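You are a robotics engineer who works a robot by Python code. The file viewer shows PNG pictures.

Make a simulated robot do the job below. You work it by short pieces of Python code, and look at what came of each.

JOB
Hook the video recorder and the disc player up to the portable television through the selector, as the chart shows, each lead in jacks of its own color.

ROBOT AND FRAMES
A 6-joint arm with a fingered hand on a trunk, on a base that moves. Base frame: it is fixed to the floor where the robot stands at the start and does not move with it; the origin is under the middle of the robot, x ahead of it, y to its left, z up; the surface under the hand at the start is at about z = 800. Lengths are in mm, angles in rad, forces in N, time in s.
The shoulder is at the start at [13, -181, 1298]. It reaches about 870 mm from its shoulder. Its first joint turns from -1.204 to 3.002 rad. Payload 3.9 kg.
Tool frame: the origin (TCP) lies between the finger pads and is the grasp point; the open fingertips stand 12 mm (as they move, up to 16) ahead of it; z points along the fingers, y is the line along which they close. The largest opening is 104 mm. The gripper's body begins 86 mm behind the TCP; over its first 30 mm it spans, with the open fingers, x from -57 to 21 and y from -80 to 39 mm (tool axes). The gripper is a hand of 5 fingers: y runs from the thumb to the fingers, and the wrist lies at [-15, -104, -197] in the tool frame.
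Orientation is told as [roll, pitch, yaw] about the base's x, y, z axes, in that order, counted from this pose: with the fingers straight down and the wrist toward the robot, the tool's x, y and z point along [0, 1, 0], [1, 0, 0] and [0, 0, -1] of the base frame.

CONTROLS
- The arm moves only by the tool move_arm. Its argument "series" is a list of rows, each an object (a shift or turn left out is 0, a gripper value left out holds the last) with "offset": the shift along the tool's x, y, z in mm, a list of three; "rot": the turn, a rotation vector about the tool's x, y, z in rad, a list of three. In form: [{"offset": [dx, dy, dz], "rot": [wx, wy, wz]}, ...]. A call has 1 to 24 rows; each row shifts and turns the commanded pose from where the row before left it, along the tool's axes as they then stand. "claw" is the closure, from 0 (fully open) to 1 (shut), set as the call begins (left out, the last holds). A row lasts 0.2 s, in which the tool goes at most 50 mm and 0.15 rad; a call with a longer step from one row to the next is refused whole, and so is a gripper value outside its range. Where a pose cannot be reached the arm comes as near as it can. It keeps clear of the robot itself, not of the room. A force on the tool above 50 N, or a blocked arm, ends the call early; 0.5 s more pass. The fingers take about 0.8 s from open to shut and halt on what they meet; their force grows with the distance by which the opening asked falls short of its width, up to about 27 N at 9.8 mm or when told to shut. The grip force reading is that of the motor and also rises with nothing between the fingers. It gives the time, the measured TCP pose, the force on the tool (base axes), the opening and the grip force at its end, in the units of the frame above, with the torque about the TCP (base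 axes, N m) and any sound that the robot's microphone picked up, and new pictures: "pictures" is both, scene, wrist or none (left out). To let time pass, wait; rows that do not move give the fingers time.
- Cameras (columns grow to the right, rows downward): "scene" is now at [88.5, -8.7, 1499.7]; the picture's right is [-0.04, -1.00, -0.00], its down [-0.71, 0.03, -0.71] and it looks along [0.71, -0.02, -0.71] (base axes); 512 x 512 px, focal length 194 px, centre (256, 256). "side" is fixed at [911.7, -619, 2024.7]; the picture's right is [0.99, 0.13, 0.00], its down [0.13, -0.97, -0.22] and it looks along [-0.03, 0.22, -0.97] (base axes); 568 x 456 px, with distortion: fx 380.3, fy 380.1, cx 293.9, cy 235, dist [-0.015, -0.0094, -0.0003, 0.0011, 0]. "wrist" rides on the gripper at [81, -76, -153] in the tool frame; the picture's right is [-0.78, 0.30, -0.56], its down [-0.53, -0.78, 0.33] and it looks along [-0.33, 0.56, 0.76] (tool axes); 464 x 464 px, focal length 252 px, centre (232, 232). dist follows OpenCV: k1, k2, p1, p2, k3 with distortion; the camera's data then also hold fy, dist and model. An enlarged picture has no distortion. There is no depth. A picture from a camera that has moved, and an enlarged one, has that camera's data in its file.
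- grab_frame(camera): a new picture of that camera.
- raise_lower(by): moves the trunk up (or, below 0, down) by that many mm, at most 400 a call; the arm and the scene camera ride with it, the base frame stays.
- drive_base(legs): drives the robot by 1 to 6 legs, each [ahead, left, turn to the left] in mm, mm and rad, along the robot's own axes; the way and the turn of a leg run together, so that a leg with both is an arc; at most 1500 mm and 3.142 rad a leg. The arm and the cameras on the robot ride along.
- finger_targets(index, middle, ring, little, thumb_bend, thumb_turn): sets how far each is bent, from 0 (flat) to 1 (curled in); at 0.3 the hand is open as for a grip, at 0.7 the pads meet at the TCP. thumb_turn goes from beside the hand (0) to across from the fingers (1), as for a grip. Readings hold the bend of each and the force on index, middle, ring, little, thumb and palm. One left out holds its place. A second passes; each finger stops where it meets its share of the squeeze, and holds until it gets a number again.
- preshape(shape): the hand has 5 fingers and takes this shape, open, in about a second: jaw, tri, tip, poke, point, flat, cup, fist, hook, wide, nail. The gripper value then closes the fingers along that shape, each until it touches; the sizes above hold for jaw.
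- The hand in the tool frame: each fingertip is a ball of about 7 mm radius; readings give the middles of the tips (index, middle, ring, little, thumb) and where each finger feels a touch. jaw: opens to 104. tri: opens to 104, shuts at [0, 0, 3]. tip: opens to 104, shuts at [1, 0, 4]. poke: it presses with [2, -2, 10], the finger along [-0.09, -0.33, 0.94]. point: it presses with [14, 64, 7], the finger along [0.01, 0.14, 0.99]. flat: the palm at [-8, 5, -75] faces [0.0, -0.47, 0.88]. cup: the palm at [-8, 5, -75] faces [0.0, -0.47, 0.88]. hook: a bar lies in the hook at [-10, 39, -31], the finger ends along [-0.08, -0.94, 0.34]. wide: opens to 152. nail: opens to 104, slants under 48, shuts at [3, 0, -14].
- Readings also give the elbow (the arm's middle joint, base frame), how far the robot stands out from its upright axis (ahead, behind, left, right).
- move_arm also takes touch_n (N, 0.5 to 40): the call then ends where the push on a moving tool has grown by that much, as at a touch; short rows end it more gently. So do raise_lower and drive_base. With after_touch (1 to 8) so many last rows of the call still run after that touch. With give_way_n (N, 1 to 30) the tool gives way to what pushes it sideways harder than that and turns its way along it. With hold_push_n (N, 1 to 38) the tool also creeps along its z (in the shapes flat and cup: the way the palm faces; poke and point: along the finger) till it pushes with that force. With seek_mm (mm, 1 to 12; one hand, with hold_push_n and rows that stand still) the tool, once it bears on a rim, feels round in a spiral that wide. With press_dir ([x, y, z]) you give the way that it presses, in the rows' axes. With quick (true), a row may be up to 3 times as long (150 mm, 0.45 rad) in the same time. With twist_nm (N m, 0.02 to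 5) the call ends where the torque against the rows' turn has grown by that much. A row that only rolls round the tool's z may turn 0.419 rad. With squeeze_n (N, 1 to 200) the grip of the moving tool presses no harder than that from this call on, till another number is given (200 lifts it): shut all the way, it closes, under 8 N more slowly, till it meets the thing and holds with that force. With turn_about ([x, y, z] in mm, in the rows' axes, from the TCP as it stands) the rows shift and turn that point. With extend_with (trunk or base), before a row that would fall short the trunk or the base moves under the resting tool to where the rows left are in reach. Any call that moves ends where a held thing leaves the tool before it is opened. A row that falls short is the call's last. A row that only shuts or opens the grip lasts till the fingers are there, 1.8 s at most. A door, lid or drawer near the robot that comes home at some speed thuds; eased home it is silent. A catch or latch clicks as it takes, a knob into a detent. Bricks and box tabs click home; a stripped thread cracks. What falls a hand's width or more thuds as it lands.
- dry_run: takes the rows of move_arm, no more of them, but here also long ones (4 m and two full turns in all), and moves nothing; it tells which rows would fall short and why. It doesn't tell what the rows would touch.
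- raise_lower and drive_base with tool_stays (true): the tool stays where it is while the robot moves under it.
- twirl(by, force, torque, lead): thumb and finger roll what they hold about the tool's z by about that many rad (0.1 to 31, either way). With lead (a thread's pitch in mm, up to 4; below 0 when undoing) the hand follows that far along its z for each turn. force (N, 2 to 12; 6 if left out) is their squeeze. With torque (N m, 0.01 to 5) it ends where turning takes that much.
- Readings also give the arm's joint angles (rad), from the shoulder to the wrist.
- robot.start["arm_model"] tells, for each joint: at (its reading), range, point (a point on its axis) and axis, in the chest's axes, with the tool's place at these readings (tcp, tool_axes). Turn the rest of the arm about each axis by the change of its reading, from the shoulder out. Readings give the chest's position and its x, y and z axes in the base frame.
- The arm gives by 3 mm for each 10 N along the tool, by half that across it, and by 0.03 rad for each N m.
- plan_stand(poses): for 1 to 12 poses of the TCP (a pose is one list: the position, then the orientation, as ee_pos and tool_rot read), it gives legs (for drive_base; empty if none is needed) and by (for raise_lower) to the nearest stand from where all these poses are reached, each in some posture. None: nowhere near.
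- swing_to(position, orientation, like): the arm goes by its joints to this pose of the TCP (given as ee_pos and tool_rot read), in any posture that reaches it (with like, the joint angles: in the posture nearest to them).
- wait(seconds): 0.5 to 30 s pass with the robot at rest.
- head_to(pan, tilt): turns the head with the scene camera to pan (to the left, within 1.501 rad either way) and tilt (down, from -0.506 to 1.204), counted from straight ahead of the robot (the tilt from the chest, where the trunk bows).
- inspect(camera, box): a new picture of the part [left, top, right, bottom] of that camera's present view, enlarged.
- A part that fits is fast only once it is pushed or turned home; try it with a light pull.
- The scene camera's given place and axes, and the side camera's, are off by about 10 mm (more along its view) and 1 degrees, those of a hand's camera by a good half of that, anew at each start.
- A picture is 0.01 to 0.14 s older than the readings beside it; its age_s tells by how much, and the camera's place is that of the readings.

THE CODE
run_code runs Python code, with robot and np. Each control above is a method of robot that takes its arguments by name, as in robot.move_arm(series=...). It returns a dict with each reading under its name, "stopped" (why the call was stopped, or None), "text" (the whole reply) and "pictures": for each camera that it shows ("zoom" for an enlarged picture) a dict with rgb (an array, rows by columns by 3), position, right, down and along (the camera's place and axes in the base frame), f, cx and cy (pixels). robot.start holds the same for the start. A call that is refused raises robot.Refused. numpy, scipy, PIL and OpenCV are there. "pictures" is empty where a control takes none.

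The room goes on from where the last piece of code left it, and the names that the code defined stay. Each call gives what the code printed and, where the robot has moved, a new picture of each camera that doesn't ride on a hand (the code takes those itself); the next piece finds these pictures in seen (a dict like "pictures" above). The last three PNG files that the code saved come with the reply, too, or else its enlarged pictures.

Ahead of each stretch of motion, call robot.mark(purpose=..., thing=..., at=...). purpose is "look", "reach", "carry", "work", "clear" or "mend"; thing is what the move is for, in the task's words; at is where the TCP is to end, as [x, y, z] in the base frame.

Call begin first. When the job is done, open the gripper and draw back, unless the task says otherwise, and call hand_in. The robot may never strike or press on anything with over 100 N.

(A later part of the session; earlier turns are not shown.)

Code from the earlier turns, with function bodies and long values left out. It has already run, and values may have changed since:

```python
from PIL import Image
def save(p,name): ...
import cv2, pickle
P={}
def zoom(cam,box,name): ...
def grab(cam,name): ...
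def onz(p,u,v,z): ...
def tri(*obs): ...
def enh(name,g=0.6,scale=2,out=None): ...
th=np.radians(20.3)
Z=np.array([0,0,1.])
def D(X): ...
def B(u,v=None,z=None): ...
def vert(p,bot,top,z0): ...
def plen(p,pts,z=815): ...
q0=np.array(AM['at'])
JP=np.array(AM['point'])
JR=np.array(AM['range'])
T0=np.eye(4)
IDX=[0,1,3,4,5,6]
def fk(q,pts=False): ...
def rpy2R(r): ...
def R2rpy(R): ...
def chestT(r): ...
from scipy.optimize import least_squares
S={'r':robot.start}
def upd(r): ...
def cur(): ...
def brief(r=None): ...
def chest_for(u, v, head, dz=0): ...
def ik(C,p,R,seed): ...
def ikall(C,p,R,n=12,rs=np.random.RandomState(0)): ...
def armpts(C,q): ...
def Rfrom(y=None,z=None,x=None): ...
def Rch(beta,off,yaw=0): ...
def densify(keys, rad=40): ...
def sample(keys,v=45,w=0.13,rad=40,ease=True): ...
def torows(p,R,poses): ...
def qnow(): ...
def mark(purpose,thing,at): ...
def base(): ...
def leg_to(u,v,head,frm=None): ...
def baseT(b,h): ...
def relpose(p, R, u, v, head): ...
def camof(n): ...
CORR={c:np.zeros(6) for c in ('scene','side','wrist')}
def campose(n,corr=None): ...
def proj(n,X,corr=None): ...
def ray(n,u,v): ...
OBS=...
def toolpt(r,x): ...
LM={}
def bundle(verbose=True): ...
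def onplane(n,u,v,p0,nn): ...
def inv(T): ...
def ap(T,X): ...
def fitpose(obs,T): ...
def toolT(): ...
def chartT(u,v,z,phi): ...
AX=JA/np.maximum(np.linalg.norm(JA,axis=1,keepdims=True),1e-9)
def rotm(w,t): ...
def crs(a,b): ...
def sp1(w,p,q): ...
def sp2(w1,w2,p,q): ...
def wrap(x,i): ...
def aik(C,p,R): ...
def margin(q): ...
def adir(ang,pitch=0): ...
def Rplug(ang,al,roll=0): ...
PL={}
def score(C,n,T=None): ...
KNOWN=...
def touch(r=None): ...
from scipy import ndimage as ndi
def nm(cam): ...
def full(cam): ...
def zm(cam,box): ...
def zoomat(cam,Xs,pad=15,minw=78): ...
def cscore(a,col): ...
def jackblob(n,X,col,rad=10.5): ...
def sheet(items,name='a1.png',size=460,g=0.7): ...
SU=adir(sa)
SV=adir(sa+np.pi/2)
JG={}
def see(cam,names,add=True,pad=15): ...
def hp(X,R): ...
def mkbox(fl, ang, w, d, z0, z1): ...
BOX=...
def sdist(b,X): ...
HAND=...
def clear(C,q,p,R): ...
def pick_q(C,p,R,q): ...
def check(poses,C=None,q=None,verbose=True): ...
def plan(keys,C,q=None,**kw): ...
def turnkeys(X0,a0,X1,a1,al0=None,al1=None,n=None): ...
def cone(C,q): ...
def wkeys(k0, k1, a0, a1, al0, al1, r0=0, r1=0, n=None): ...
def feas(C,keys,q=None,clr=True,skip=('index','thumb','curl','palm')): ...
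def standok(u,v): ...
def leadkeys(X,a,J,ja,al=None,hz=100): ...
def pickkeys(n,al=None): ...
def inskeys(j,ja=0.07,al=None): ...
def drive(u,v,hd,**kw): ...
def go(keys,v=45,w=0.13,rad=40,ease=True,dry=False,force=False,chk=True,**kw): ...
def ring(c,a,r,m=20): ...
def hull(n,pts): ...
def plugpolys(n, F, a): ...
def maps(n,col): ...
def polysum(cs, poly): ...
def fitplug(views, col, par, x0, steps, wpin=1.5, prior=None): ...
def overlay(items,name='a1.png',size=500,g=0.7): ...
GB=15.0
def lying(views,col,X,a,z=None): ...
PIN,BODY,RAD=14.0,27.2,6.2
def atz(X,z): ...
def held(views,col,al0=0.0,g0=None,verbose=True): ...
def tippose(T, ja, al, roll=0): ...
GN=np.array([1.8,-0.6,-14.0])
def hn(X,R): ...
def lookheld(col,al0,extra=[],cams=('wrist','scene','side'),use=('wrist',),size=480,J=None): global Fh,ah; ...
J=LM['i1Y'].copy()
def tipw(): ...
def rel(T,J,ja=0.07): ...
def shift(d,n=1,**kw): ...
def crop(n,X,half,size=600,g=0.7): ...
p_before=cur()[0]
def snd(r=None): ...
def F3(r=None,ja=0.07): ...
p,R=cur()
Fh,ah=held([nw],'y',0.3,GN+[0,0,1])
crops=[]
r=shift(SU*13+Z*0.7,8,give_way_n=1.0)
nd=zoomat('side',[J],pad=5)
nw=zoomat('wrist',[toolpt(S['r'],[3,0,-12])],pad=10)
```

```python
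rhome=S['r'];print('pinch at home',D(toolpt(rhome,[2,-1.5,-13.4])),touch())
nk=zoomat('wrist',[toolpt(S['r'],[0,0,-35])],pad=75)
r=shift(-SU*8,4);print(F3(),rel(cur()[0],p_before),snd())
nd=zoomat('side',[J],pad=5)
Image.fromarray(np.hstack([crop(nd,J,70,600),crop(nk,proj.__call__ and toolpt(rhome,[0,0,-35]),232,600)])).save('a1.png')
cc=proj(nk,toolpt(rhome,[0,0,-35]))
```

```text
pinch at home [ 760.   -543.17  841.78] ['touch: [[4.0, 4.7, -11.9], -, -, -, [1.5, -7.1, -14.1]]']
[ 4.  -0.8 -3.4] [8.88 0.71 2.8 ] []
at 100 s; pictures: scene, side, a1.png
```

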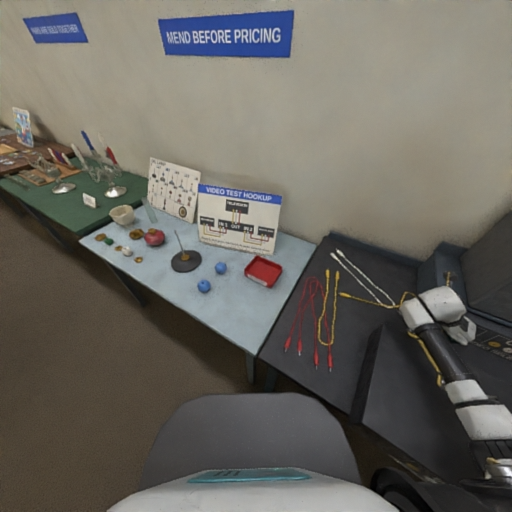

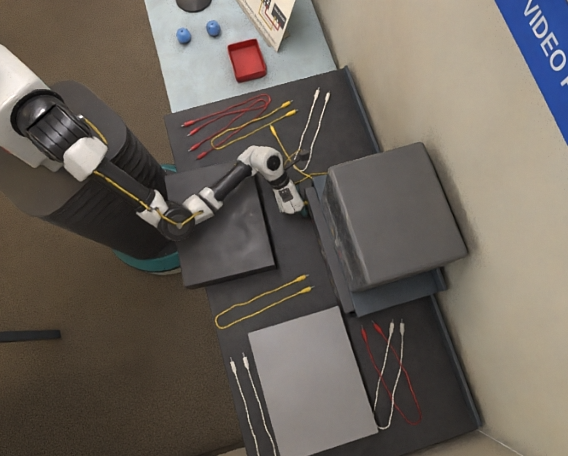

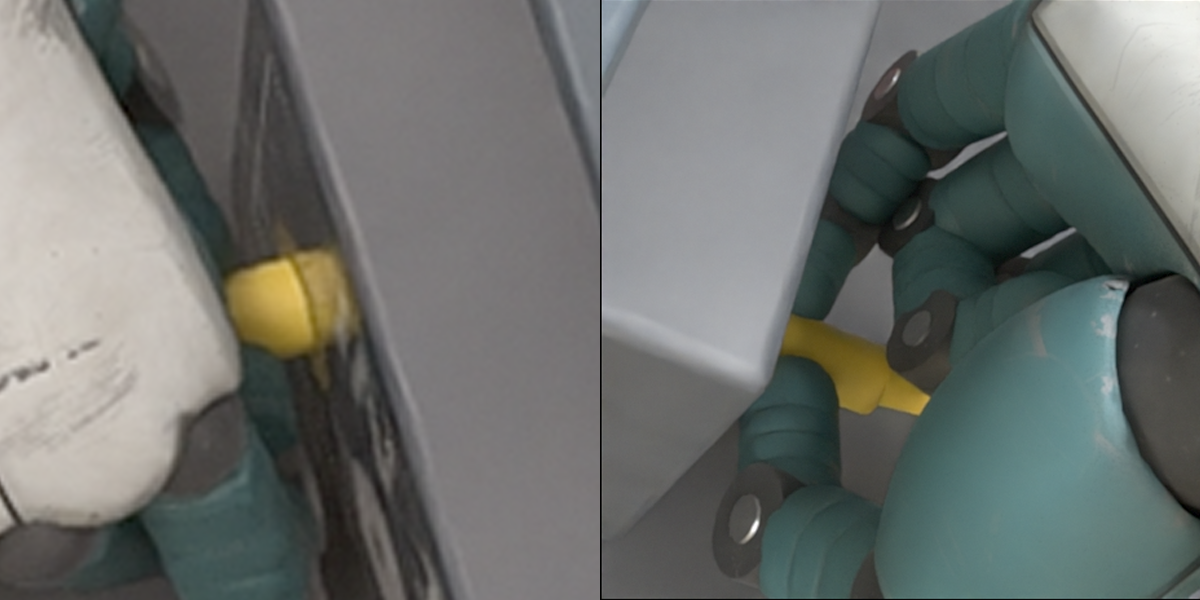

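```python
def tool_on_x(n,r,u,v,x):
    R=rpy2R(r['tool_rot']);p=np.array(r['ee_pos']);o,d=ray(n,u,v);o=R.T@(o-p);d=R.T@d;return o+d*(x-o[0])/d[0]
k=600/464
for nme,(u_,v_,x) in dict(thumbIP=(145,520,11),thumbMCP=(275,590,11),indexPIP=(288,82,15),midDIP=(316,328,-1),midPIP=(306,214,-1)).items():
    print(nme,tool_on_x(nk,rhome,cc[0]+(u_-300)/k,cc[1]+(v_-300)/k,x).round())
mark('clear','yellow lead',cur()[0]-SU*30+Z*70)
R=cur()[1]
r=upd(robot.move_arm(series=[{'offset':list(R.T@(SU*2.2-Z*1.5))}]));print(F3())
r=upd(robot.move_arm(series=[{}],claw=0.78));print(F3(),r['finger_gap'],r['fingertips'])
p,R=cur()
go([(p+Z*22-SU*4,R),(p+Z*75-SU*25+SV*10,R)],v=25,rad=12);brief()
nd=zoomat('side',[B(700,-560,800),B(1000,-120,800),B(420,-150,800)],pad=10);nw=zoomat('wrist',[J],pad=60)
overlay([(nd,[],[]),(nw,[],[])],size=600)
```

```text
thumbIP [ 11. -39. -27.]
thumbMCP [ 11. -48. -56.]
indexPIP [ 15.  32. -39.]
midDIP [ -1.  -5. -39.]
midPIP [ -1.  19. -30.]
[ 0.3 -0.5  0.4]
[-0.1 -0.9  0.3] 23.6 [[2.7, 18.7, -14.1], [-8.3, -3.9, -48.3], [-24.5, -6.3, -57.5], [-37.3, -7.0, -64.2], [2.1, -19.3, -14.6]]
t 103.3 stop None D [ 735.9 -534.7  904. ] rpy [0.354, -0.002, -1.147] F [-0.1  1.1  0.2] M [-0.01, 0.04, 0.02] gap 22.9 ff [0.1, 0.0, 0.0, 0.1, 0.0, 0.0] q [-0.145, 1.033, 0.0, 1.833, 0.316, -1.772, 2.416]
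at 103 s; pictures: scene, side, a1.png
```

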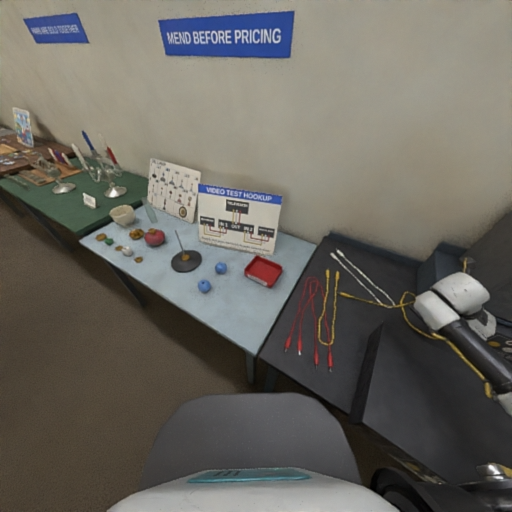

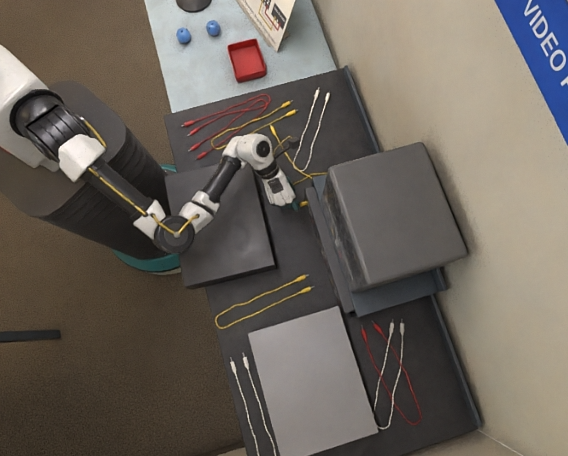

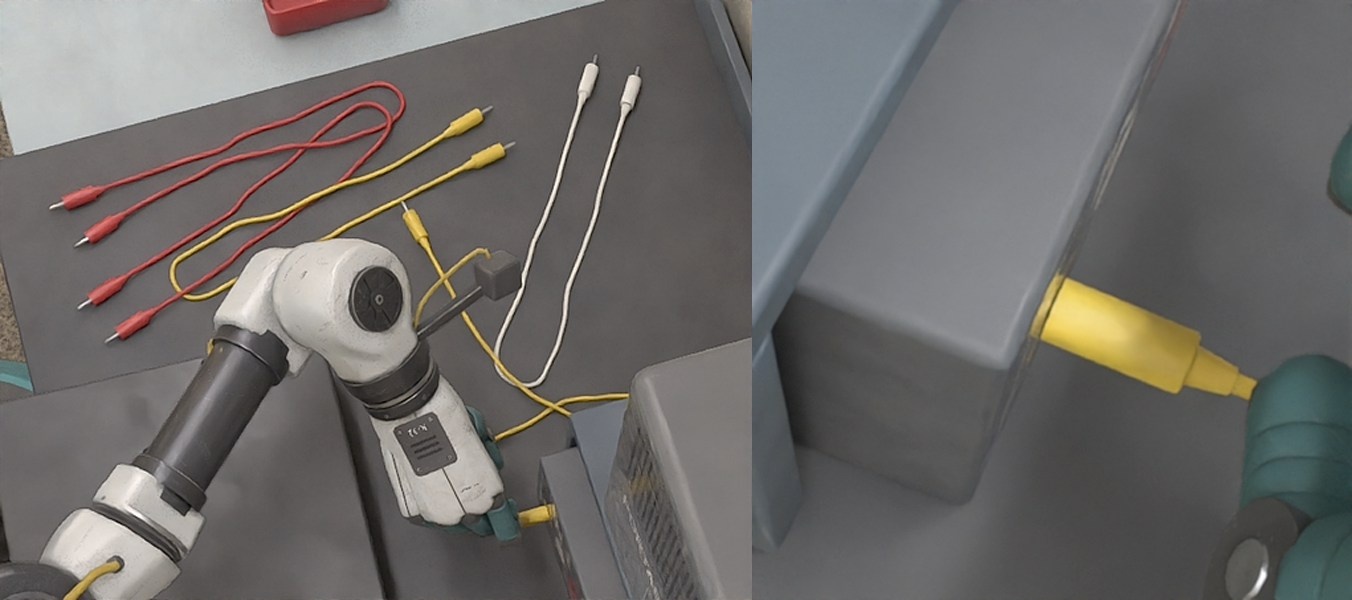

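```python
ZPRI={k:(841,0.5) for k in JG if k[0] in 'io'}
for k in ('red1','red2','red3','red4','yA1','yA2','wA1','yB1'): ZPRI[k]=(806.2,0.7)
def bundle(verbose=True):
    names=[n for n in OBS if len(OBS[n])>1];cams=list(CORR)
    x0=np.r_[np.concatenate([CORR[c] for c in cams]),np.concatenate([tri(*OBS[n])[0] for n in names])]
    sig={'scene':[7,7,10,.012,.012,.012],'side':[7,7,12,.012,.012,.012],'wrist':[3,3,5,.007,.007,.007]};mm={'scene':0.8,'side':0.4,'wrist':1.0}
    def f(x):
        corr={c:x[6*i:6*i+6] for i,c in enumerate(cams)};res=[corr[c]/np.array(sig[c]) for c in cams];cp={}
        def pj(n,X):
            if n not in cp: cp[n]=campose(n,corr)
            o,R=cp[n];d=(X-o)@R;p=P[n];return np.array([p['cx']+p['f']*d[0]/d[2],p['cy']+p['f']*d[1]/d[2]]),d[2]
        for j,n in enumerate(names):
            X=x[18+3*j:21+3*j]
            for pn,u,v in OBS[n]:
                q,z=pj(pn,X);res.append((q-[u,v])/np.hypot(1.0,mm[camof(pn)]*P[pn]['f']/z))
            if n in ZPRI: res.append([(X[2]-ZPRI[n][0])/ZPRI[n][1]])
        for pn,u,v,X,s in KNOWN: res.append((pj(pn,X)[0]-[u,v])/s)
        return np.concatenate(res)
    s=least_squares(f,x0,x_scale=np.r_[np.tile([1,1,1,.001,.001,.001],3),np.ones(len(x0)-18)],loss='soft_l1',max_nfev=30)
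    for i,c in enumerate(cams): CORR[c]=s.x[6*i:6*i+6]
    for j,n in enumerate(names): LM[n]=s.x[18+3*j:21+3*j]
    if verbose:
        print('rms',np.sqrt(np.mean(s.fun**2)).round(2))
        for c in cams: print(c,CORR[c][:3],np.degrees(CORR[c][3:]))
bundle()
for n in list(JG)+['recTFL','selTL','rOy','yA1']:
    if n in LM and len(OBS.get(n,[]))>1: print(n,D(LM[n]).round(1),tri(*OBS[n])[1],end='; ')
print()
def maps(n,col):
    a=cv2.GaussianBlur(np.asarray(P[n]['rgb']).astype('float32'),(0,0),0.8);R_,G_,B_=a[...,0],a[...,1],a[...,2]
    teal=((G_-R_)>0.09*(G_+R_)/2+3)&((B_-R_)>4)
    lum=a.mean(-1);sat=a.max(-1)-a.min(-1)
    if col=='y': s=np.clip(((np.minimum(R_,G_*1.3)-B_)/(R_+B_+25)-0.17)/0.08,-1,1)
    elif col=='r': s=np.clip(((R_-np.maximum(G_,B_))/(R_+G_+25)-0.17)/0.08,-1,1)
    else:
        bgl=np.median(lum[~teal]);s=np.clip((lum-(bgl+28))/15,-1,1)*(sat<0.25*lum)
    s=np.where(ndi.binary_dilation(teal,iterations=2),0,s)
    bg=cv2.resize(ndi.median_filter(lum[::4,::4],15),lum.shape[::-1])
    pin=np.clip((np.abs(lum-bg)-12)/15,-1,1)*(sat<35)*(~teal)
    return s.astype('float32'),pin.astype('float32')
ZP=806.2
nd=zoomat('side',[PL['wA1'][0],PL['wA2'][0]],pad=10);pl=[]
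for n in ('wA1','wA2'):
    X,a,s=lying([nd],'w',*PL[n]);PL[n]=(X,a);print(n,D(X),np.degrees(a),s);pl.append((X+GB*adir(a),adir(a)))
overlay([(nd,pl,[])],size=400)
```

```text
rms 0.52
scene [-1.03 -4.49 -2.82] [-0.19 -0.06 -0.95]
side [3.93 0.52 3.55] [-0.14  0.13 -0.08]
wrist [-4.21 -0.78  3.45] [0.26 0.05 0.12]
i1Y [ 769.3 -540.8  841. ] [0.8, 0.2, 0.9]; i1R [ 774.  -609.4  840.8] [0.2, 0.2]; oY [ 778.8 -676.5  841. ] [0.0, 0.0]; oR [ 783.4 -743.7  841. ] [0.2, 0.2]; i2Y [ 788.1 -810.9  841. ] [0.0, 0.0]; i2W [ 790.4 -844.6  841. ] [0.1, 0.1]; i2R [ 792.8 -878.2  840.9] [0.0, 0.0]; tvY [ 810.5 -677.6  953.3] [0.2, 0.2]; tvR [ 814.8 -745.9  956.1] [0.1, 0.1]; recTFL [ 472.4 -370.3  891.3] [1.6, 1.0, 0.5, 1.6]; selTL [ 768.4 -511.6  892.5] [0.7, 1.9, 0.8, 2.3]; rOy [ 472.4 -625.5  841.9] [0.7, 0.3, 0.4, 0.7]; yA1 [ 809.7 -148.7  806.2] [0.9, 0.2, 1.0]; 
wA1 [ 899.98 -141.87  806.2 ] 60.34417254274323 424.7231699384847
wA2 [ 934.77 -161.88  806.2 ] 60.2962890789356 411.6490350386062
at 103 s; pictures: a1.png
```

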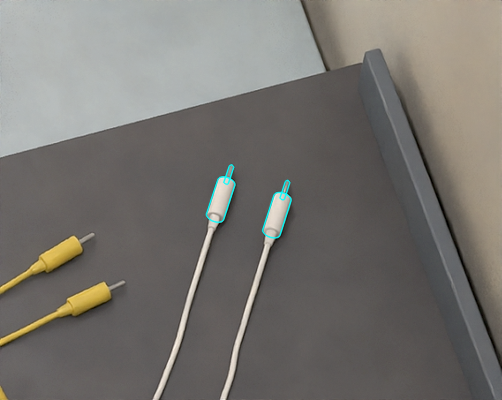

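```python
nk=zoomat('wrist',[toolpt(S['r'],[0,0,-25])],pad=75)
mk=[proj(nk,toolpt(S['r'],f)) for f in (S['r']['fingertips'][0],S['r']['fingertips'][4],S['r']['fingertips'][1])]
for y in (25,30,35,40):
    for z in (-15,-20,-25,-30): mk.append((*proj(nk,toolpt(S['r'],[11,y,z])),(255,0,255)))
ns_=zoomat('scene',[toolpt(S['r'],[0,0,-25])],pad=5)
overlay([(nk,[],mk),(ns_,[],[])],size=650)
GN=np.array([2.5,-1.2,-13.0]);G=GN
AL=0.40;RO=0.35
for hd in (0.62,0.7,0.75,0.8):
    C=chest_for(99,-248,hd,-50)
    print(hd,[round(feas(C,pickkeys(n))[0],2) for n in ('wA1','wA2')])
for hd in (0.3,0.4,0.5,0.6):
    C=chest_for(99,-248,hd,-50);J=JG['i1W']
    print(hd,[round(feas(C,[hp(J-SU*55+Z*h,Rplug(0.07,AL,ro)) for h in (60,0)]+[hp(J-SU*16,Rplug(0.07,AL,ro))])[0],2) for ro in (0,RO)])
```

```text
0.62 [-1, -1]
0.7 [-1, -1]
0.75 [np.float64(0.2), -1]
0.8 [np.float64(0.34), -1]
0.3 [np.float64(0.27), np.float64(0.13)]
0.4 [np.float64(0.24), np.float64(0.13)]
0.5 [np.float64(0.26), np.float64(0.13)]
0.6 [np.float64(0.13), -1]
at 103 s; pictures: a1.png
```

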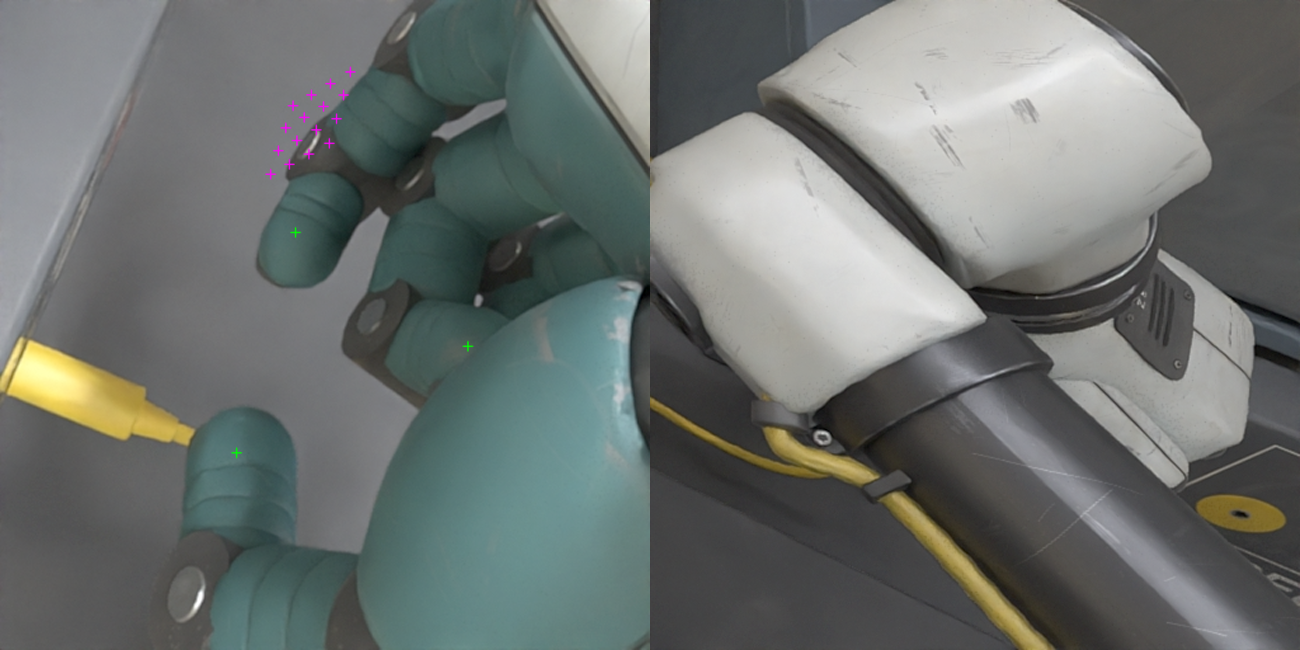

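```python
HAND.update({'thumb':([[8,-45,-85],[4,-46,-56],[3,-39,-27]],12),'index':([[7,32,-39],[4,24,-24]],9),'curl':([[-9,19,-30],[-9,-5,-39],[-26,17,-36],[-26,-6,-45],[-42,14,-46],[-40,-6,-54]],10)})
NAME={'y':'yellow lead','w':'white lead','r':'red lead'}
def heading():
    R=cur()[1];y=D(R[:,1]);return np.arctan2(y[1],y[0])+np.pi/2
GB=17.0
def hover(X,a,col,via=[],al=None,h=40,v=45,claw=0.79,dry=False):
    al=AL if al is None else al
    keys=list(via)+[hp(X+Z*(h+35),Rplug(a,al)),hp(X+Z*h,Rplug(a,al))]
    if dry: return go(keys,dry=True)
    go(keys,v=v,claw=claw,rad=30);return relook(X,a,col)
def relook(X,a,col,z=None):
    n=zoomat('wrist',[X,X+adir(a)*25,X-adir(a)*20],pad=32)
    X1,a1,s=lying([n],col,X,a,z=X[2] if z is None else z);a1=a+(a1-a+np.pi)%(2*np.pi)-np.pi
    print('plug',D(X1).round(1),round(np.degrees(a1),1),'shift',rel(X1,X,a).round(1),'score',round(s))
    overlay([(n,[(X1+GB*adir(a1),adir(a1))],[])],size=380);return X1,a1
def grasp(X,a,al=None,side=0.0,sq=5,push=4):
    al=AL if al is None else al;R=Rplug(a,al);Xg=X+adir(a+np.pi/2)*side;z0=X[2]-806.2
    go([hp(atz(Xg,830+z0),R),hp(atz(Xg,815+z0),R)],v=15,rad=5)
    r=go([hp(atz(Xg,802+z0),R)],v=3,ease=False,touch_n=3);print('down G',D(toolpt(r,GN)).round(1),touch())
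    if toolpt(r,GN)[2]>811+z0: print('HIGH');return False
    r=upd(robot.move_arm(series=[{}]*4,claw=1.0,hold_push_n=push,squeeze_n=sq,press_dir=[float(x) for x in cur()[1].T@(-Z)]))
    print('shut G',D(toolpt(r,GN)).round(1),'gap',r['finger_gap'],r['finger forces'],touch());return r['finger forces'][0]>2
X,a=PL['wA1'];X=X-2*adir(a)
mark('reach','white lead',X)
drive(99,-248,0.81)
X,a=hover(X,a,'w',via=[hp(B(800,-330,930),Rplug(0.55,AL))])
```

```text
base [ 102. -250.] 0.821 None
plug [ 901.2 -143.1  806.2] 60.0 shift [ 1.5 -1.6  0. ] score 286
at 107 s; pictures: scene, side, a1.png
```

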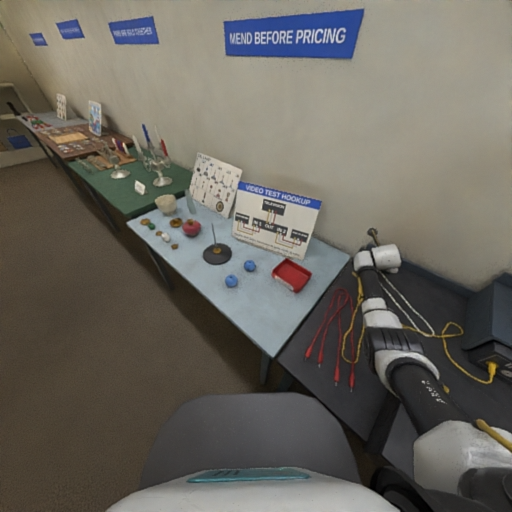

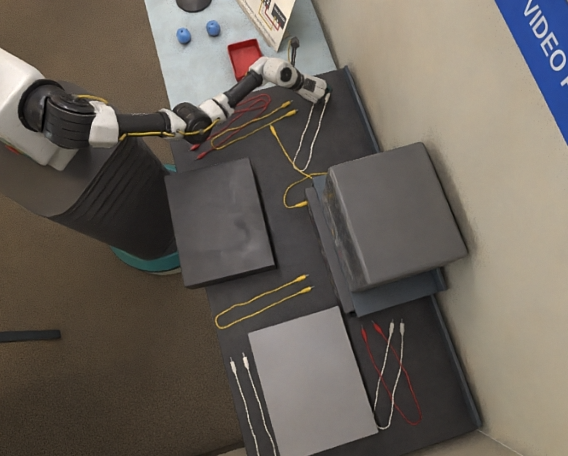

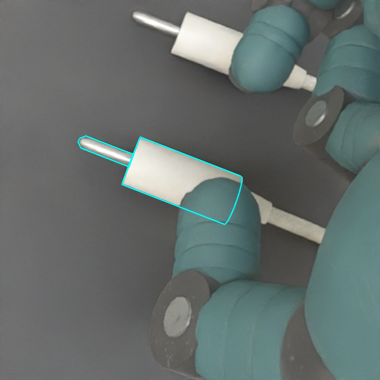

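```python
def grasp(X,a,al=None,side=0.0,sq=5,push=4):
    al=AL if al is None else al;R=Rplug(a,al);Xg=X+adir(a+np.pi/2)*side;z0=X[2]-806.2
    go([hp(atz(Xg,832+z0),R),hp(atz(Xg,815+z0),R)],v=15,rad=5)
    r=shift(-Z*13,4,touch_n=3);print('down G',D(toolpt(r,GN)).round(1),touch())
    if toolpt(r,GN)[2]>811+z0 or not r['stopped']: print('CHECK height');return False
    r=upd(robot.move_arm(series=[{}]*4,claw=1.0,hold_push_n=push,squeeze_n=sq,press_dir=[float(x) for x in cur()[1].T@(-Z)]))
    print('shut G',D(toolpt(r,GN)).round(1),'gap',r['finger_gap'],r['finger forces'],touch());return r['finger forces'][0]>2
def inhand(col,cams=('wrist',),use=('wrist',),al0=None,extra=[],size=380,show=True):
    global Fh,ah
    al0=AL if al0 is None else al0;p,R=cur();Gw=p+R@GN;ax=R@np.array([np.cos(al0),0,np.sin(al0)])
    ns={c:zoomat(c,[Gw-ax*12,Gw+ax*32]+extra,pad=14 if c=='wrist' else 5) for c in cams}
    def loc(x):
        al=al0+x[3]/40;ye=x[4]/40;a=np.array([np.cos(al)*np.cos(ye),np.sin(ye),np.sin(al)*np.cos(ye)])
        return GN+np.array([0,x[1],x[2]])+(GB+x[0])*a,a
    x,s=fitplug([ns[c] for c in use],col,lambda x:(p+R@loc(x)[0],R@loc(x)[1]),np.zeros(5),[2,1,1.5,4,1.5],prior=lambda x:1.0*(x[1]/1.0)**2+1.0*(x[2]/1.5)**2+1.5*(x[4]/1.5)**2)
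    Fh,ah=loc(x);print('held: ahead %.1f dy %.1f dz %.1f alpha %.1f yaw %.1f score %d'%(GB+x[0],x[1],x[2],np.degrees(al0+x[3]/40),np.degrees(x[4]/40),s),'tip',(Fh+PIN*ah).round(1))
    if show: overlay([(ns[c],[(p+R@Fh,R@ah)],[proj(ns[c],x_) for x_ in extra]) for c in cams],size=size)
    return ns
if grasp(X,a,side=1.0):
    mark('carry','white lead',hp(JG['i1W']-SU*GB,Rplug(0.07,AL))[0])
    r=shift(Z*32,4,squeeze_n=10,claw=1.0);print(r['finger forces'],touch())
    ns=inhand('w',cams=('wrist','side','scene'))
```

```text
STOPPED stopped in row 3: the force on the tool changed by as much as was asked; th
down G [ 898.5 -142.4  811.6] []
CHECK height
at 110 s; pictures: scene, side
```

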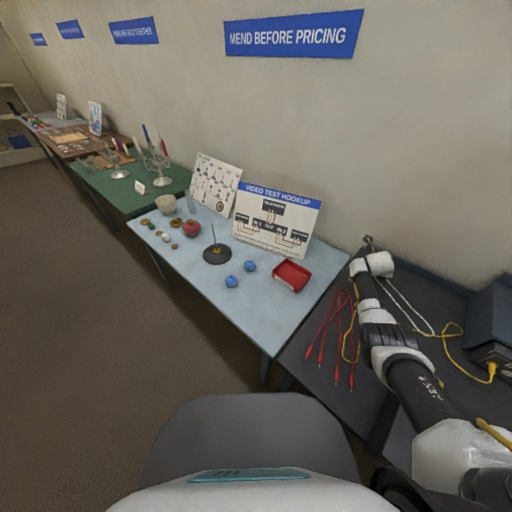

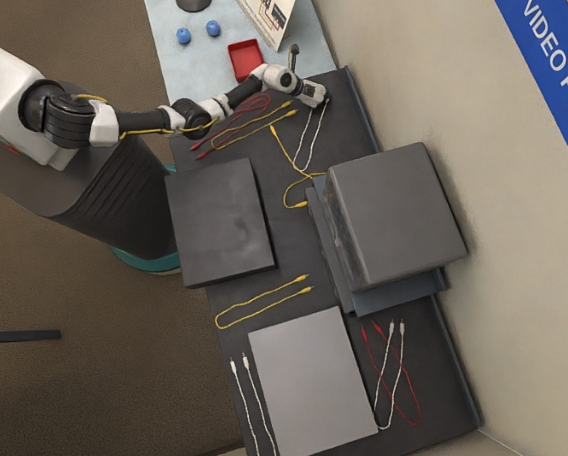

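```python
brief();print(S['r']['fingertips'])
n1=zoomat('wrist',[X,X+adir(a)*25,X-adir(a)*20,X-adir(a+np.pi/2)*40],pad=32);n2=zoomat('side',[X],pad=5)
overlay([(n1,[],[]),(n2,[],[])],size=500)
```

```text
t 109.5 stop stopped in row 3: the force on the tool changed by as much as was asked; the commanded pose now lies on the row's line, as far along as the tool got D [ 900.9 -140.7  798.7] rpy [0.397, -0.005, -0.175] F [-0.6  0.6  0.1] M [-0.02, 0.0, 0.03] gap 21.0 ff [0.0, 0.0, 0.0, 0.0, 0.0, 0.1] q [0.712, 0.339, 0.0, 0.7, -0.29, -0.843, 1.473]
[[1.7, 18.4, -12.9], [-8.1, -4.4, -47.2], [-25.1, -7.5, -55.1], [-36.7, -7.7, -60.9], [2.1, -18.2, -14.9]]
at 110 s; pictures: a1.png
```

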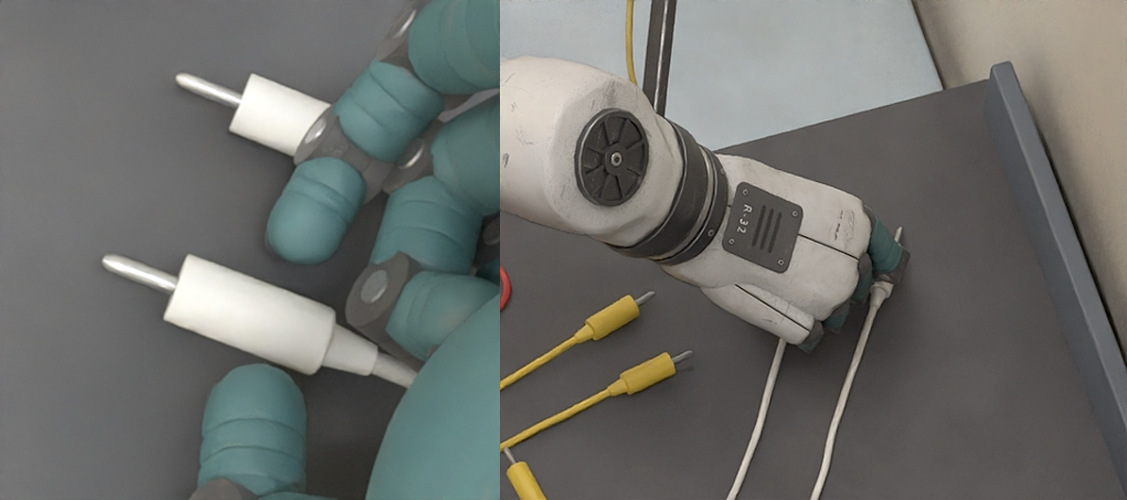

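```python
dn_=[float(x) for x in cur()[1].T@(-Z)]
r=upd(robot.move_arm(series=[{}]*4,hold_push_n=4,press_dir=dn_));print('G',D(toolpt(r,GN)).round(1),r['force'],r['finger forces'],touch(),r['t'])
```

```text
G [ 899.2 -142.1  805.6] [0.9, -0.7, 0.6] [0.1, 0.0, 0.1, 0.0, 1.4, 0.1] ['touch: [-, -, -, -, [-1.9, -21.3, -6.8]]'] 110.9
at 111 s; pictures: scene, side
```

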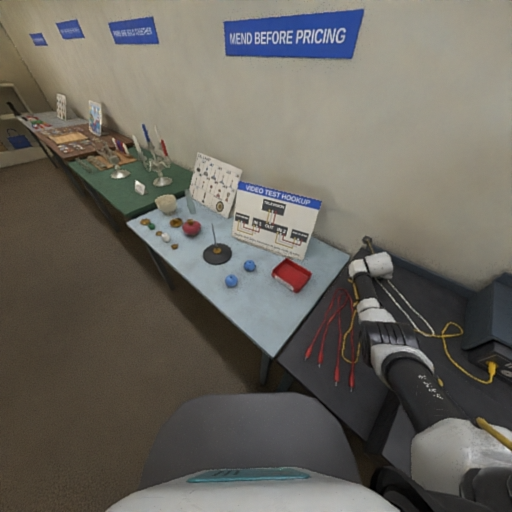

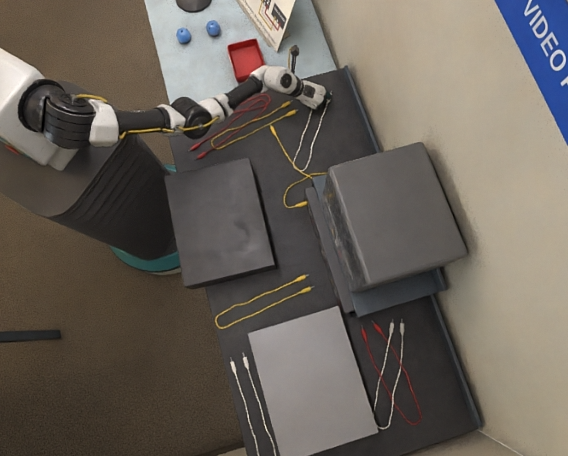

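```python
def shut(sq=5,push=4):
    r=upd(robot.move_arm(series=[{}]*4,claw=1.0,hold_push_n=push,squeeze_n=sq,press_dir=[float(x) for x in cur()[1].T@(-Z)]))
    print('shut G',D(toolpt(r,GN)).round(1),'gap',r['finger_gap'],r['finger forces'],touch(),r['force']);return r['finger forces'][0]>2
def grasp(X,a,al=None,side=0.0,sq=5,push=4):
    al=AL if al is None else al;R=Rplug(a,al);Xg=X+adir(a+np.pi/2)*side;z0=X[2]-806.2
    go([hp(atz(Xg,830+z0),R),hp(atz(Xg,810+z0),R)],v=12,rad=5)
    r=upd(robot.move_arm(series=[{}]*4,hold_push_n=push,press_dir=[float(x) for x in cur()[1].T@(-Z)]));print('down G',D(toolpt(r,GN)).round(1),r['force'],touch())
    if toolpt(r,GN)[2]>809+z0: print('CHECK height');return False
    return shut(sq,push)
if shut():
    mark('carry','white lead',hp(JG['i1W']-SU*GB,Rplug(0.07,AL))[0])
    r=shift(Z*32,4,squeeze_n=10,claw=1.0);print(r['finger forces'],touch())
    ns=inhand('w',cams=('wrist','side','scene'))
```

```text
shut G [ 898.9 -143.   806.2] gap 7.3 [6.3, 0.0, 0.1, 0.0, 5.8, 0.0] ['touch: [[1.5, 6.5, -11.4], -, -, -, [1.7, -8.7, -13.0]]'] [0.1, -0.8, 3.3]
[4.1, 0.1, 0.0, 0.1, 4.0, 0.0] ['touch: [[3.4, 4.2, -12.9], -, -, -, [1.8, -7.6, -14.2]]']
held: ahead 17.1 dy -0.8 dz 0.5 alpha 27.7 yaw 0.4 score 351 tip [30.  -1.8  1.9]
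at 114 s; pictures: scene, side, a1.png
```

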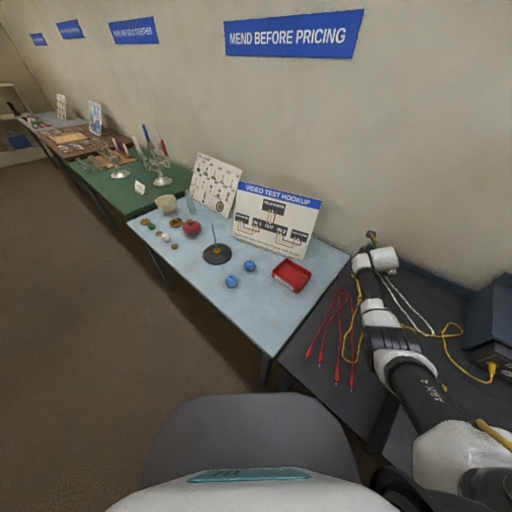

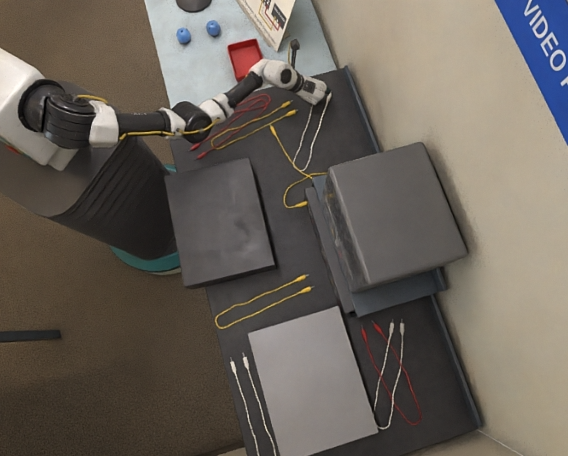

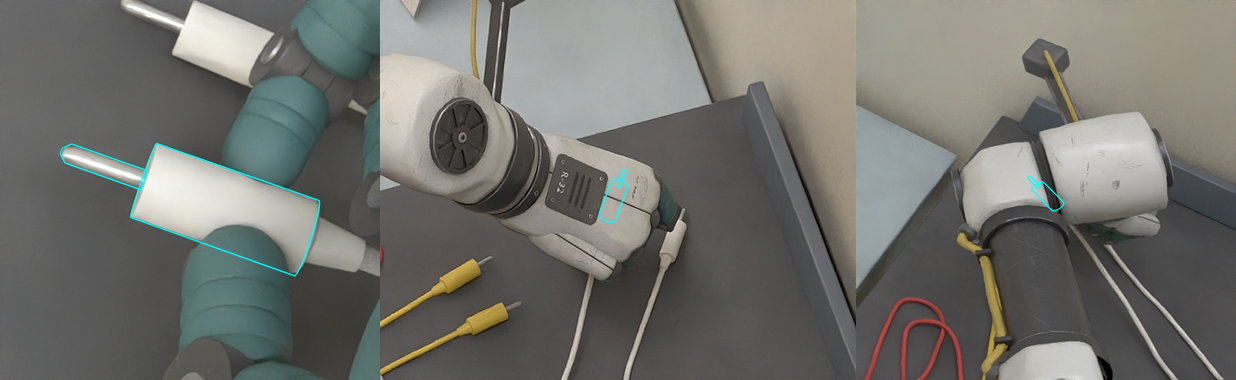

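```python
FE=JP[4]+AX[4]*((JP[5]-JP[4])@AX[4])
def fkj(q):
    R=np.eye(3);t=np.zeros(3);pts=[];axs=[];fe=None
    for i in IDX:
        p_=R@JP[i]+t;pts.append(p_);axs.append(R@AX[i])
        if i==5: fe=R@FE+t
        R=R@rotm(AX[i],q[i]-q0[i]);t=p_-R@JP[i]
    return R@T0[:3,3]+t,R@T0[:3,:3],np.array(pts),np.array(axs),fe
def newton(C,p,R,q,it=25):
    pt=C[:3,:3].T@(p-C[:3,3]);Rt=C[:3,:3].T@R;q=np.array(q,float)
    for k in range(it):
        x,Rx,pts,axs,_=fkj(q);E=Rt@Rx.T;w=0.5*np.array([E[2,1]-E[1,2],E[0,2]-E[2,0],E[1,0]-E[0,1]]);e=np.r_[pt-x,200*w];n=np.linalg.norm(e)
        if n<0.2 and np.trace(E)>2: return q,n
        Jm=np.vstack([np.cross(axs,x-pts).T,200*axs.T]);d=np.linalg.solve(Jm.T@Jm+25*np.eye(6),Jm.T@e)
        d*=min(1,0.4/np.abs(d).max());q[IDX]=np.clip(q[IDX]+d,JR[IDX,0],JR[IDX,1])
    return q,n
if 'aik0' not in globals(): aik0=aik
SEEDS=[np.array(s) for s in ([0.3,0.7,0,1.4,0.3,-1.3,1.0],[0.3,0.5,0,1.3,1.1,-1.5,-0.7],[0.4,0.2,0,1.1,-0.5,-1.4,2.1])]
def aik(C,p,R):
    out=[]
    for s in [s for s in aik0(C,p,R) if s[5]<0]+SEEDS:
        q,e=newton(C,p,R,s)
        if e<0.5:
            out.append(q)
            if q[5]<0 and q[1]<1.35: break
    return out
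def pick_q(C,p,R,q):
    s,e=newton(C,p,R,q);return s if e<0.5 else None
def cone(C,q):
    x,Rx,pts,axs,_=fkj(q);Jm=np.vstack([np.cross(axs,pts[4]-pts).T,250*axs.T]);return np.linalg.svd(Jm,compute_uv=False)[-1]/250
def clear(C,q,p,R):
    x,Rx,pts,axs,fe=fkj(q);sh,el,wr,fe=[C[:3,:3]@v+C[:3,3] for v in (pts[1],pts[2],pts[4],fe)];t=np.linspace(0,1,6)[:,None];a5=C[:3,:3]@axs[4]
    parts={'upper':(sh+(el-sh)*t,55),'fore':(el+(fe-el)*t,45),'wrist':(np.array([wr,wr+(wr-fe)*0.35]),50),'neck':((p+R@np.array([-15,-71,-153]))[None],38)}
    for k,(X,r_) in HAND.items(): parts[k]=(p+np.array(X,float)@R.T,r_)
    allX=np.vstack([v[0] for v in parts.values()]);allr=np.concatenate([[v[1]]*len(v[0]) for v in parts.values()]);ids=np.cumsum([0]+[len(v[0]) for v in parts.values()])[:-1];out={}
    for n,b in BOX.items():
        for k,d in zip(parts,np.minimum.reduceat(sdist(b,allX)-allr,ids)): out[(k,n)]=d
    return out
def feas(C,keys,q=None,clr=True,skip=('index','thumb','curl','palm'),why=False):
    m=(9,'');Qs=[]
    for p,R in keys:
        if q is None:
            so=[s for s in aik(C,p,R) if s[5]<0]
            if not so: return (-1,'start') if why else (-1,None)
            q=so[-1]
        else:
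            s=pick_q(C,p,R,q)
            if s is None: return (-1,'path') if why else (-1,None)
            q=s
        m=min(m,(margin(q),'lim'),(cone(C,q)*2.5,'sing'));Qs.append(q)
        if clr:
            k,c=min(((k,d) for k,d in clear(C,q,p,R).items() if k[0] not in skip),key=lambda x:x[1]);m=min(m,(c/80,k[0]+'-'+k[1]))
    return (round(float(m[0]),2),m[1]) if why else (m[0],Qs)
C=chestT(S['r']);print(aik(C,*cur()),qnow(),cone(C,qnow()))
J=JG['i1W']
for hd in (0.3,0.4,0.5,0.6,0.7):
    C=chest_for(102,-250,hd,-50)
    print(hd,[feas(C,[hp(J-SU*50+Z*h,Rplug(0.07,AL,ro)) for h in (60,0)]+[hp(J-SU*16,Rplug(0.07,AL,ro))],why=True) for ro in (0,RO)])
```

```text
[array([ 0.7 ,  0.35,  0.  ,  0.78, -0.25, -0.91,  1.43])] [ 0.69  0.35  0.    0.81 -0.25 -0.93  1.43] 0.30718599872498237
0.3 [(0.26, 'fore-rec'), (0.13, 'cam-tv')]
0.4 [(0.25, 'fore-rec'), (0.13, 'cam-tv')]
0.5 [(0.24, 'fore-rec'), (0.13, 'cam-tv')]
0.6 [(0.24, 'fore-rec'), (-1, 'start')]
0.7 [(-1, 'start'), (-1, 'start')]
at 114 s; pictures: none, as the robot has not moved
```

```python
for g,v0 in (('i1',0),('o',4),('i2',8)):
    for j,c in enumerate('YWR'): JG[g+c]=B(769.4,-541.3,841)-SV*33.8*(v0+j)
for j,c in enumerate('YWR'): JG['tv'+c]=B(810.5,-677.9,954.5)-SV*33.9*j
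J=JG['i1W'];hd=0.48
kk=relpose(*hp(J-SU*68+Z*90,Rplug(0.07,AL+0.04,0.2)),102,-250,hd)
p,R=cur()
go([(p+Z*50-adir(a)*25,R),kk],v=38,claw=1.0);r=S['r'];print(r['finger forces'],touch(),r['finger_force'])
ns=inhand('w',show=False)
if not r['stopped']:
    drive(102,-250,hd);r=S['r'];print(r['finger forces'],touch())
    ns=inhand('w',cams=('wrist','side','scene'))
```

```text
[6.8, 0.0, 0.0, 0.0, 6.9, 0.0] ['touch: [[3.2, 4.8, -13.0], -, -, -, [2.7, -6.7, -14.0]]'] 4.9
held: ahead 14.9 dy -1.4 dz 3.3 alpha 14.9 yaw -2.0 score 296 tip [30.4 -3.6 -2.3]
base [  97. -246.] 0.469 None
[3.8, 0.0, 0.1, 0.1, 3.9, 0.1] ['touch: [[2.7, 5.1, -11.7], -, -, -, [2.8, -7.0, -12.8]]']
held: ahead 17.1 dy -1.6 dz 3.0 alpha 15.0 yaw -2.3 score 303 tip [32.5 -4.  -2. ]
at 118 s; pictures: scene, side, a1.png
```

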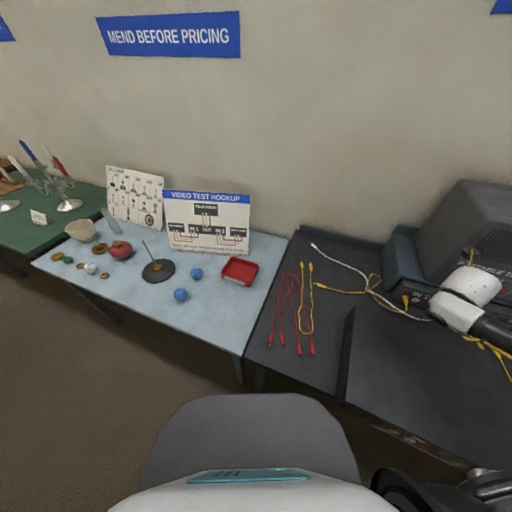

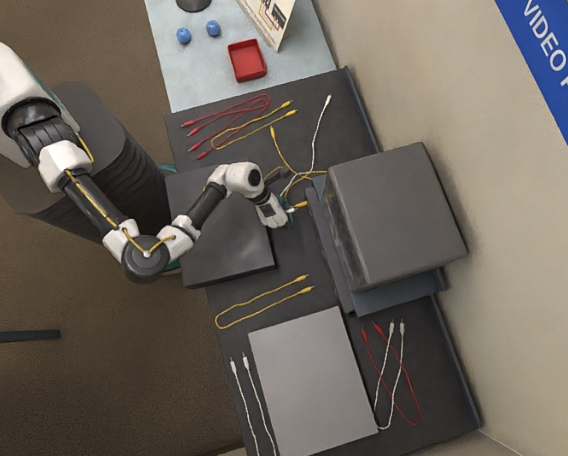

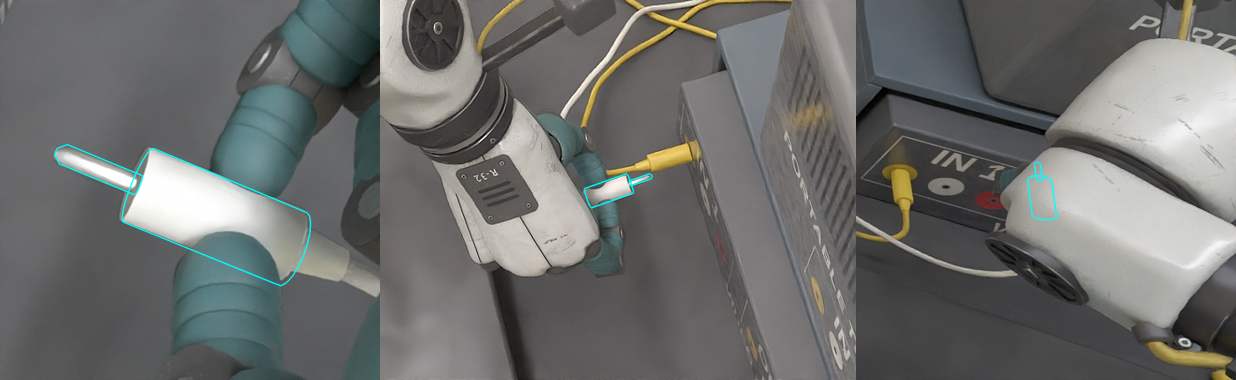

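```python
ns=inhand('w',cams=('wrist','side'),use=('wrist','side'),al0=0.3,show=False)
n,mk=see('scene',['i1W'],pad=10);print(proj(n,JG['i1W']),mk)
def aeff(): return np.arctan2(ah[2],ah[0])
def plugpose(T,ja,dal,roll):
    # tip at T; plug heading ja, pitched up by dal; hand rolled about the plug
    R=Rplug(ja,aeff()+dal,roll);return np.array(T,float)-R@(Fh+PIN*ah),R
k=plugpose(J-SU*20,0.07,0.06,0.28)
kin=plugpose(J+SU*14,0.07,0.06,0.28)
go([(k[0]+Z*30-SU*6,k[1]),k,kin],dry=True)
go([(k[0]+Z*30-SU*6,k[1]),k],v=25,rad=12);print(S['r']['finger forces'],touch())
ns=inhand('w',cams=('wrist','side','scene'),use=('wrist','side'),al0=aeff(),extra=[J],size=480)
print('tip rel',rel(tipw(),J),'axis',rel(cur()[1]@ah,0))
```

```text
held: ahead 16.1 dy -1.2 dz 3.7 alpha 13.6 yaw -3.2 score 553 tip [31.7 -4.  -2.2]
[258.35 257.81] [array([259.85, 257.24])]
 row 2 err 5.9 [ 738. -578.  829.]
 row 3 err 11.7 [ 756. -577.  829.]
n 4 err 11.7 margin 0.02 maxdq 0.34 end [-1.12  2.16  0.    1.57  1.2  -0.53  2.97] | clear [('cam-tv', 3, 3), ('thumb-sel', 11, 3), ('index-sel', 12, 3), ('palm-rec', 15, 1), ('palm-sel', 18, 3)]
 row 3 err 5.5 [ 720. -579.  839.]
 row 4 err 8.2 [ 722. -579.  829.]
n 5 err 8.2 margin 0.03 maxdq 0.25 end [-1.08  2.09  0.    1.64  1.13 -0.59  2.97] | clear [('palm-rec', 13, 4), ('curl-rec', 22, 1)]
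Traceback (most recent call last):
  File "code77", line 11, in <module>
    go([(k[0]+Z*30-SU*6,k[1]),k],v=25,rad=12);print(S['r']['finger forces'],touch())
    ~~^^^^^^^^^^^^^^^^^^^^^^^^^^^^^^^^^^^^^^^
  File "code43", line 11, in go
    check(poses);raise Exception('path refused by my check')
                 ^^^^^^^^^^^^^^^^^^^^^^^^^^^^^^^^^^^^^^^^^^^
Exception: path refused by my check
at 118 s; pictures: 279_zoom.png, 281_zoom.png, 283_zoom.png
```

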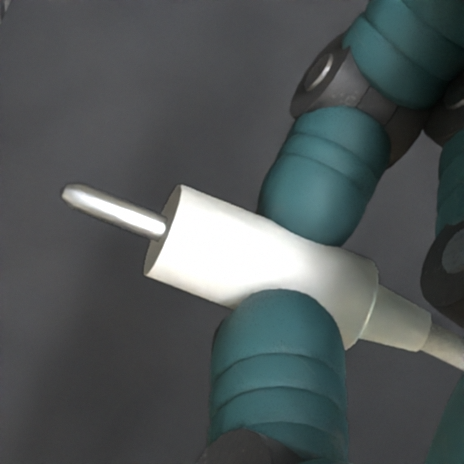

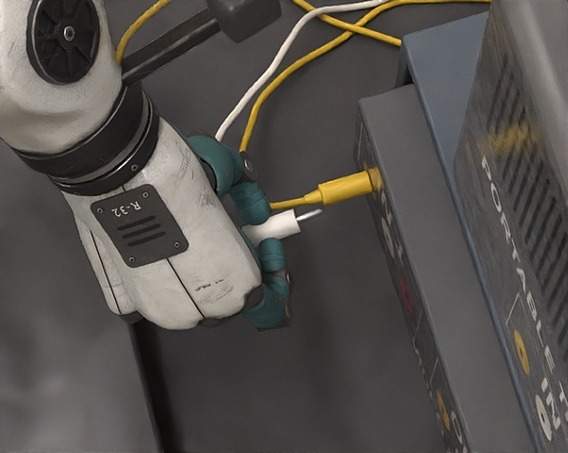

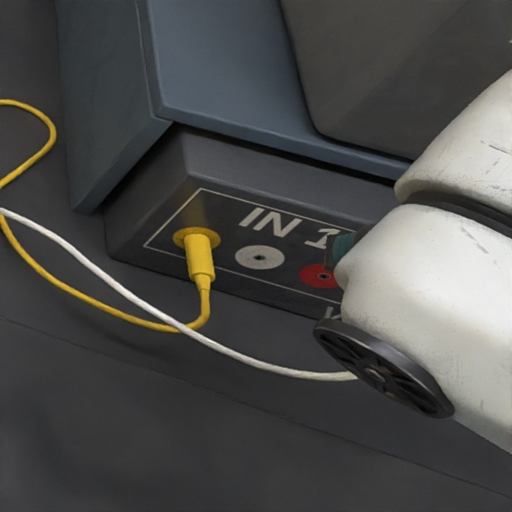

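```python
brief();q=qnow();print(cone(chestT(S['r']),q),D(S['r']['elbow']))
b,h=base();ub,vb,_=D(b)
for ro in (0.15,0.28):
  k=plugpose(J-SU*20,0.07,0.06,ro);kin=plugpose(J+SU*14,0.07,0.06,ro)
  for hd in (0.47,0.52,0.57,0.62):
    C=baseT(b,th+hd)@inv(baseT(b,h))@chestT(S['r'])
    # tool stays while turning, then go down
    qq=q.copy();ok=True
    for t in np.linspace(h-th,hd,5):
        qq,e=newton(baseT(b,th+t)@inv(baseT(b,h))@chestT(S['r']),*cur(),qq);ok&=e<0.5
    m,Q=feas(C,[cur(),(k[0]+Z*45,k[1]),k,kin],q=qq)
    print(ro,hd,ok,qq,feas(C,[cur(),(k[0]+Z*45,k[1]),k,kin],q=qq,why=True),None if Q is None else Q[-1])
```

```text
t 118.4 stop None D [ 704.7 -582.7  920. ] rpy [0.437, 0.201, -1.141] F [-0.3  0.5  0.1] M [0.0, 0.0, 0.04] gap 5.8 ff [3.8, 0.0, 0.1, 0.1, 3.9, 0.1] q [-0.374, 1.389, 0.0, 1.951, 0.648, -1.389, 2.693]
0.007936443013287777 [ 348.47 -689.1  1181.  ]
0.15 0.47 True [-0.4   1.41  0.    1.94  0.66 -1.36  2.71] (-1, 'path') None
0.15 0.52 False [-0.41  1.35  0.    1.98  0.68 -1.43  2.73] (-1, 'path') None
0.15 0.57 False [-0.13  1.02  0.    2.    0.61 -1.85  2.52] (-1, 'path') None
0.15 0.62 False [-0.42  1.42  0.    2.11  0.97 -1.63  2.9 ] (-1, 'path') None
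0.28 0.47 True [-0.4   1.41  0.    1.94  0.66 -1.36  2.71] (-1, 'path') None
0.28 0.52 False [-0.41  1.35  0.    1.98  0.68 -1.43  2.73] (-1, 'path') None
0.28 0.57 False [-0.13  1.02  0.    2.    0.61 -1.85  2.52] (-1, 'path') None
0.28 0.62 False [-0.42  1.42  0.    2.11  0.97 -1.63  2.9 ] (-1, 'path') None
at 118 s; pictures: none, as the robot has not moved
```

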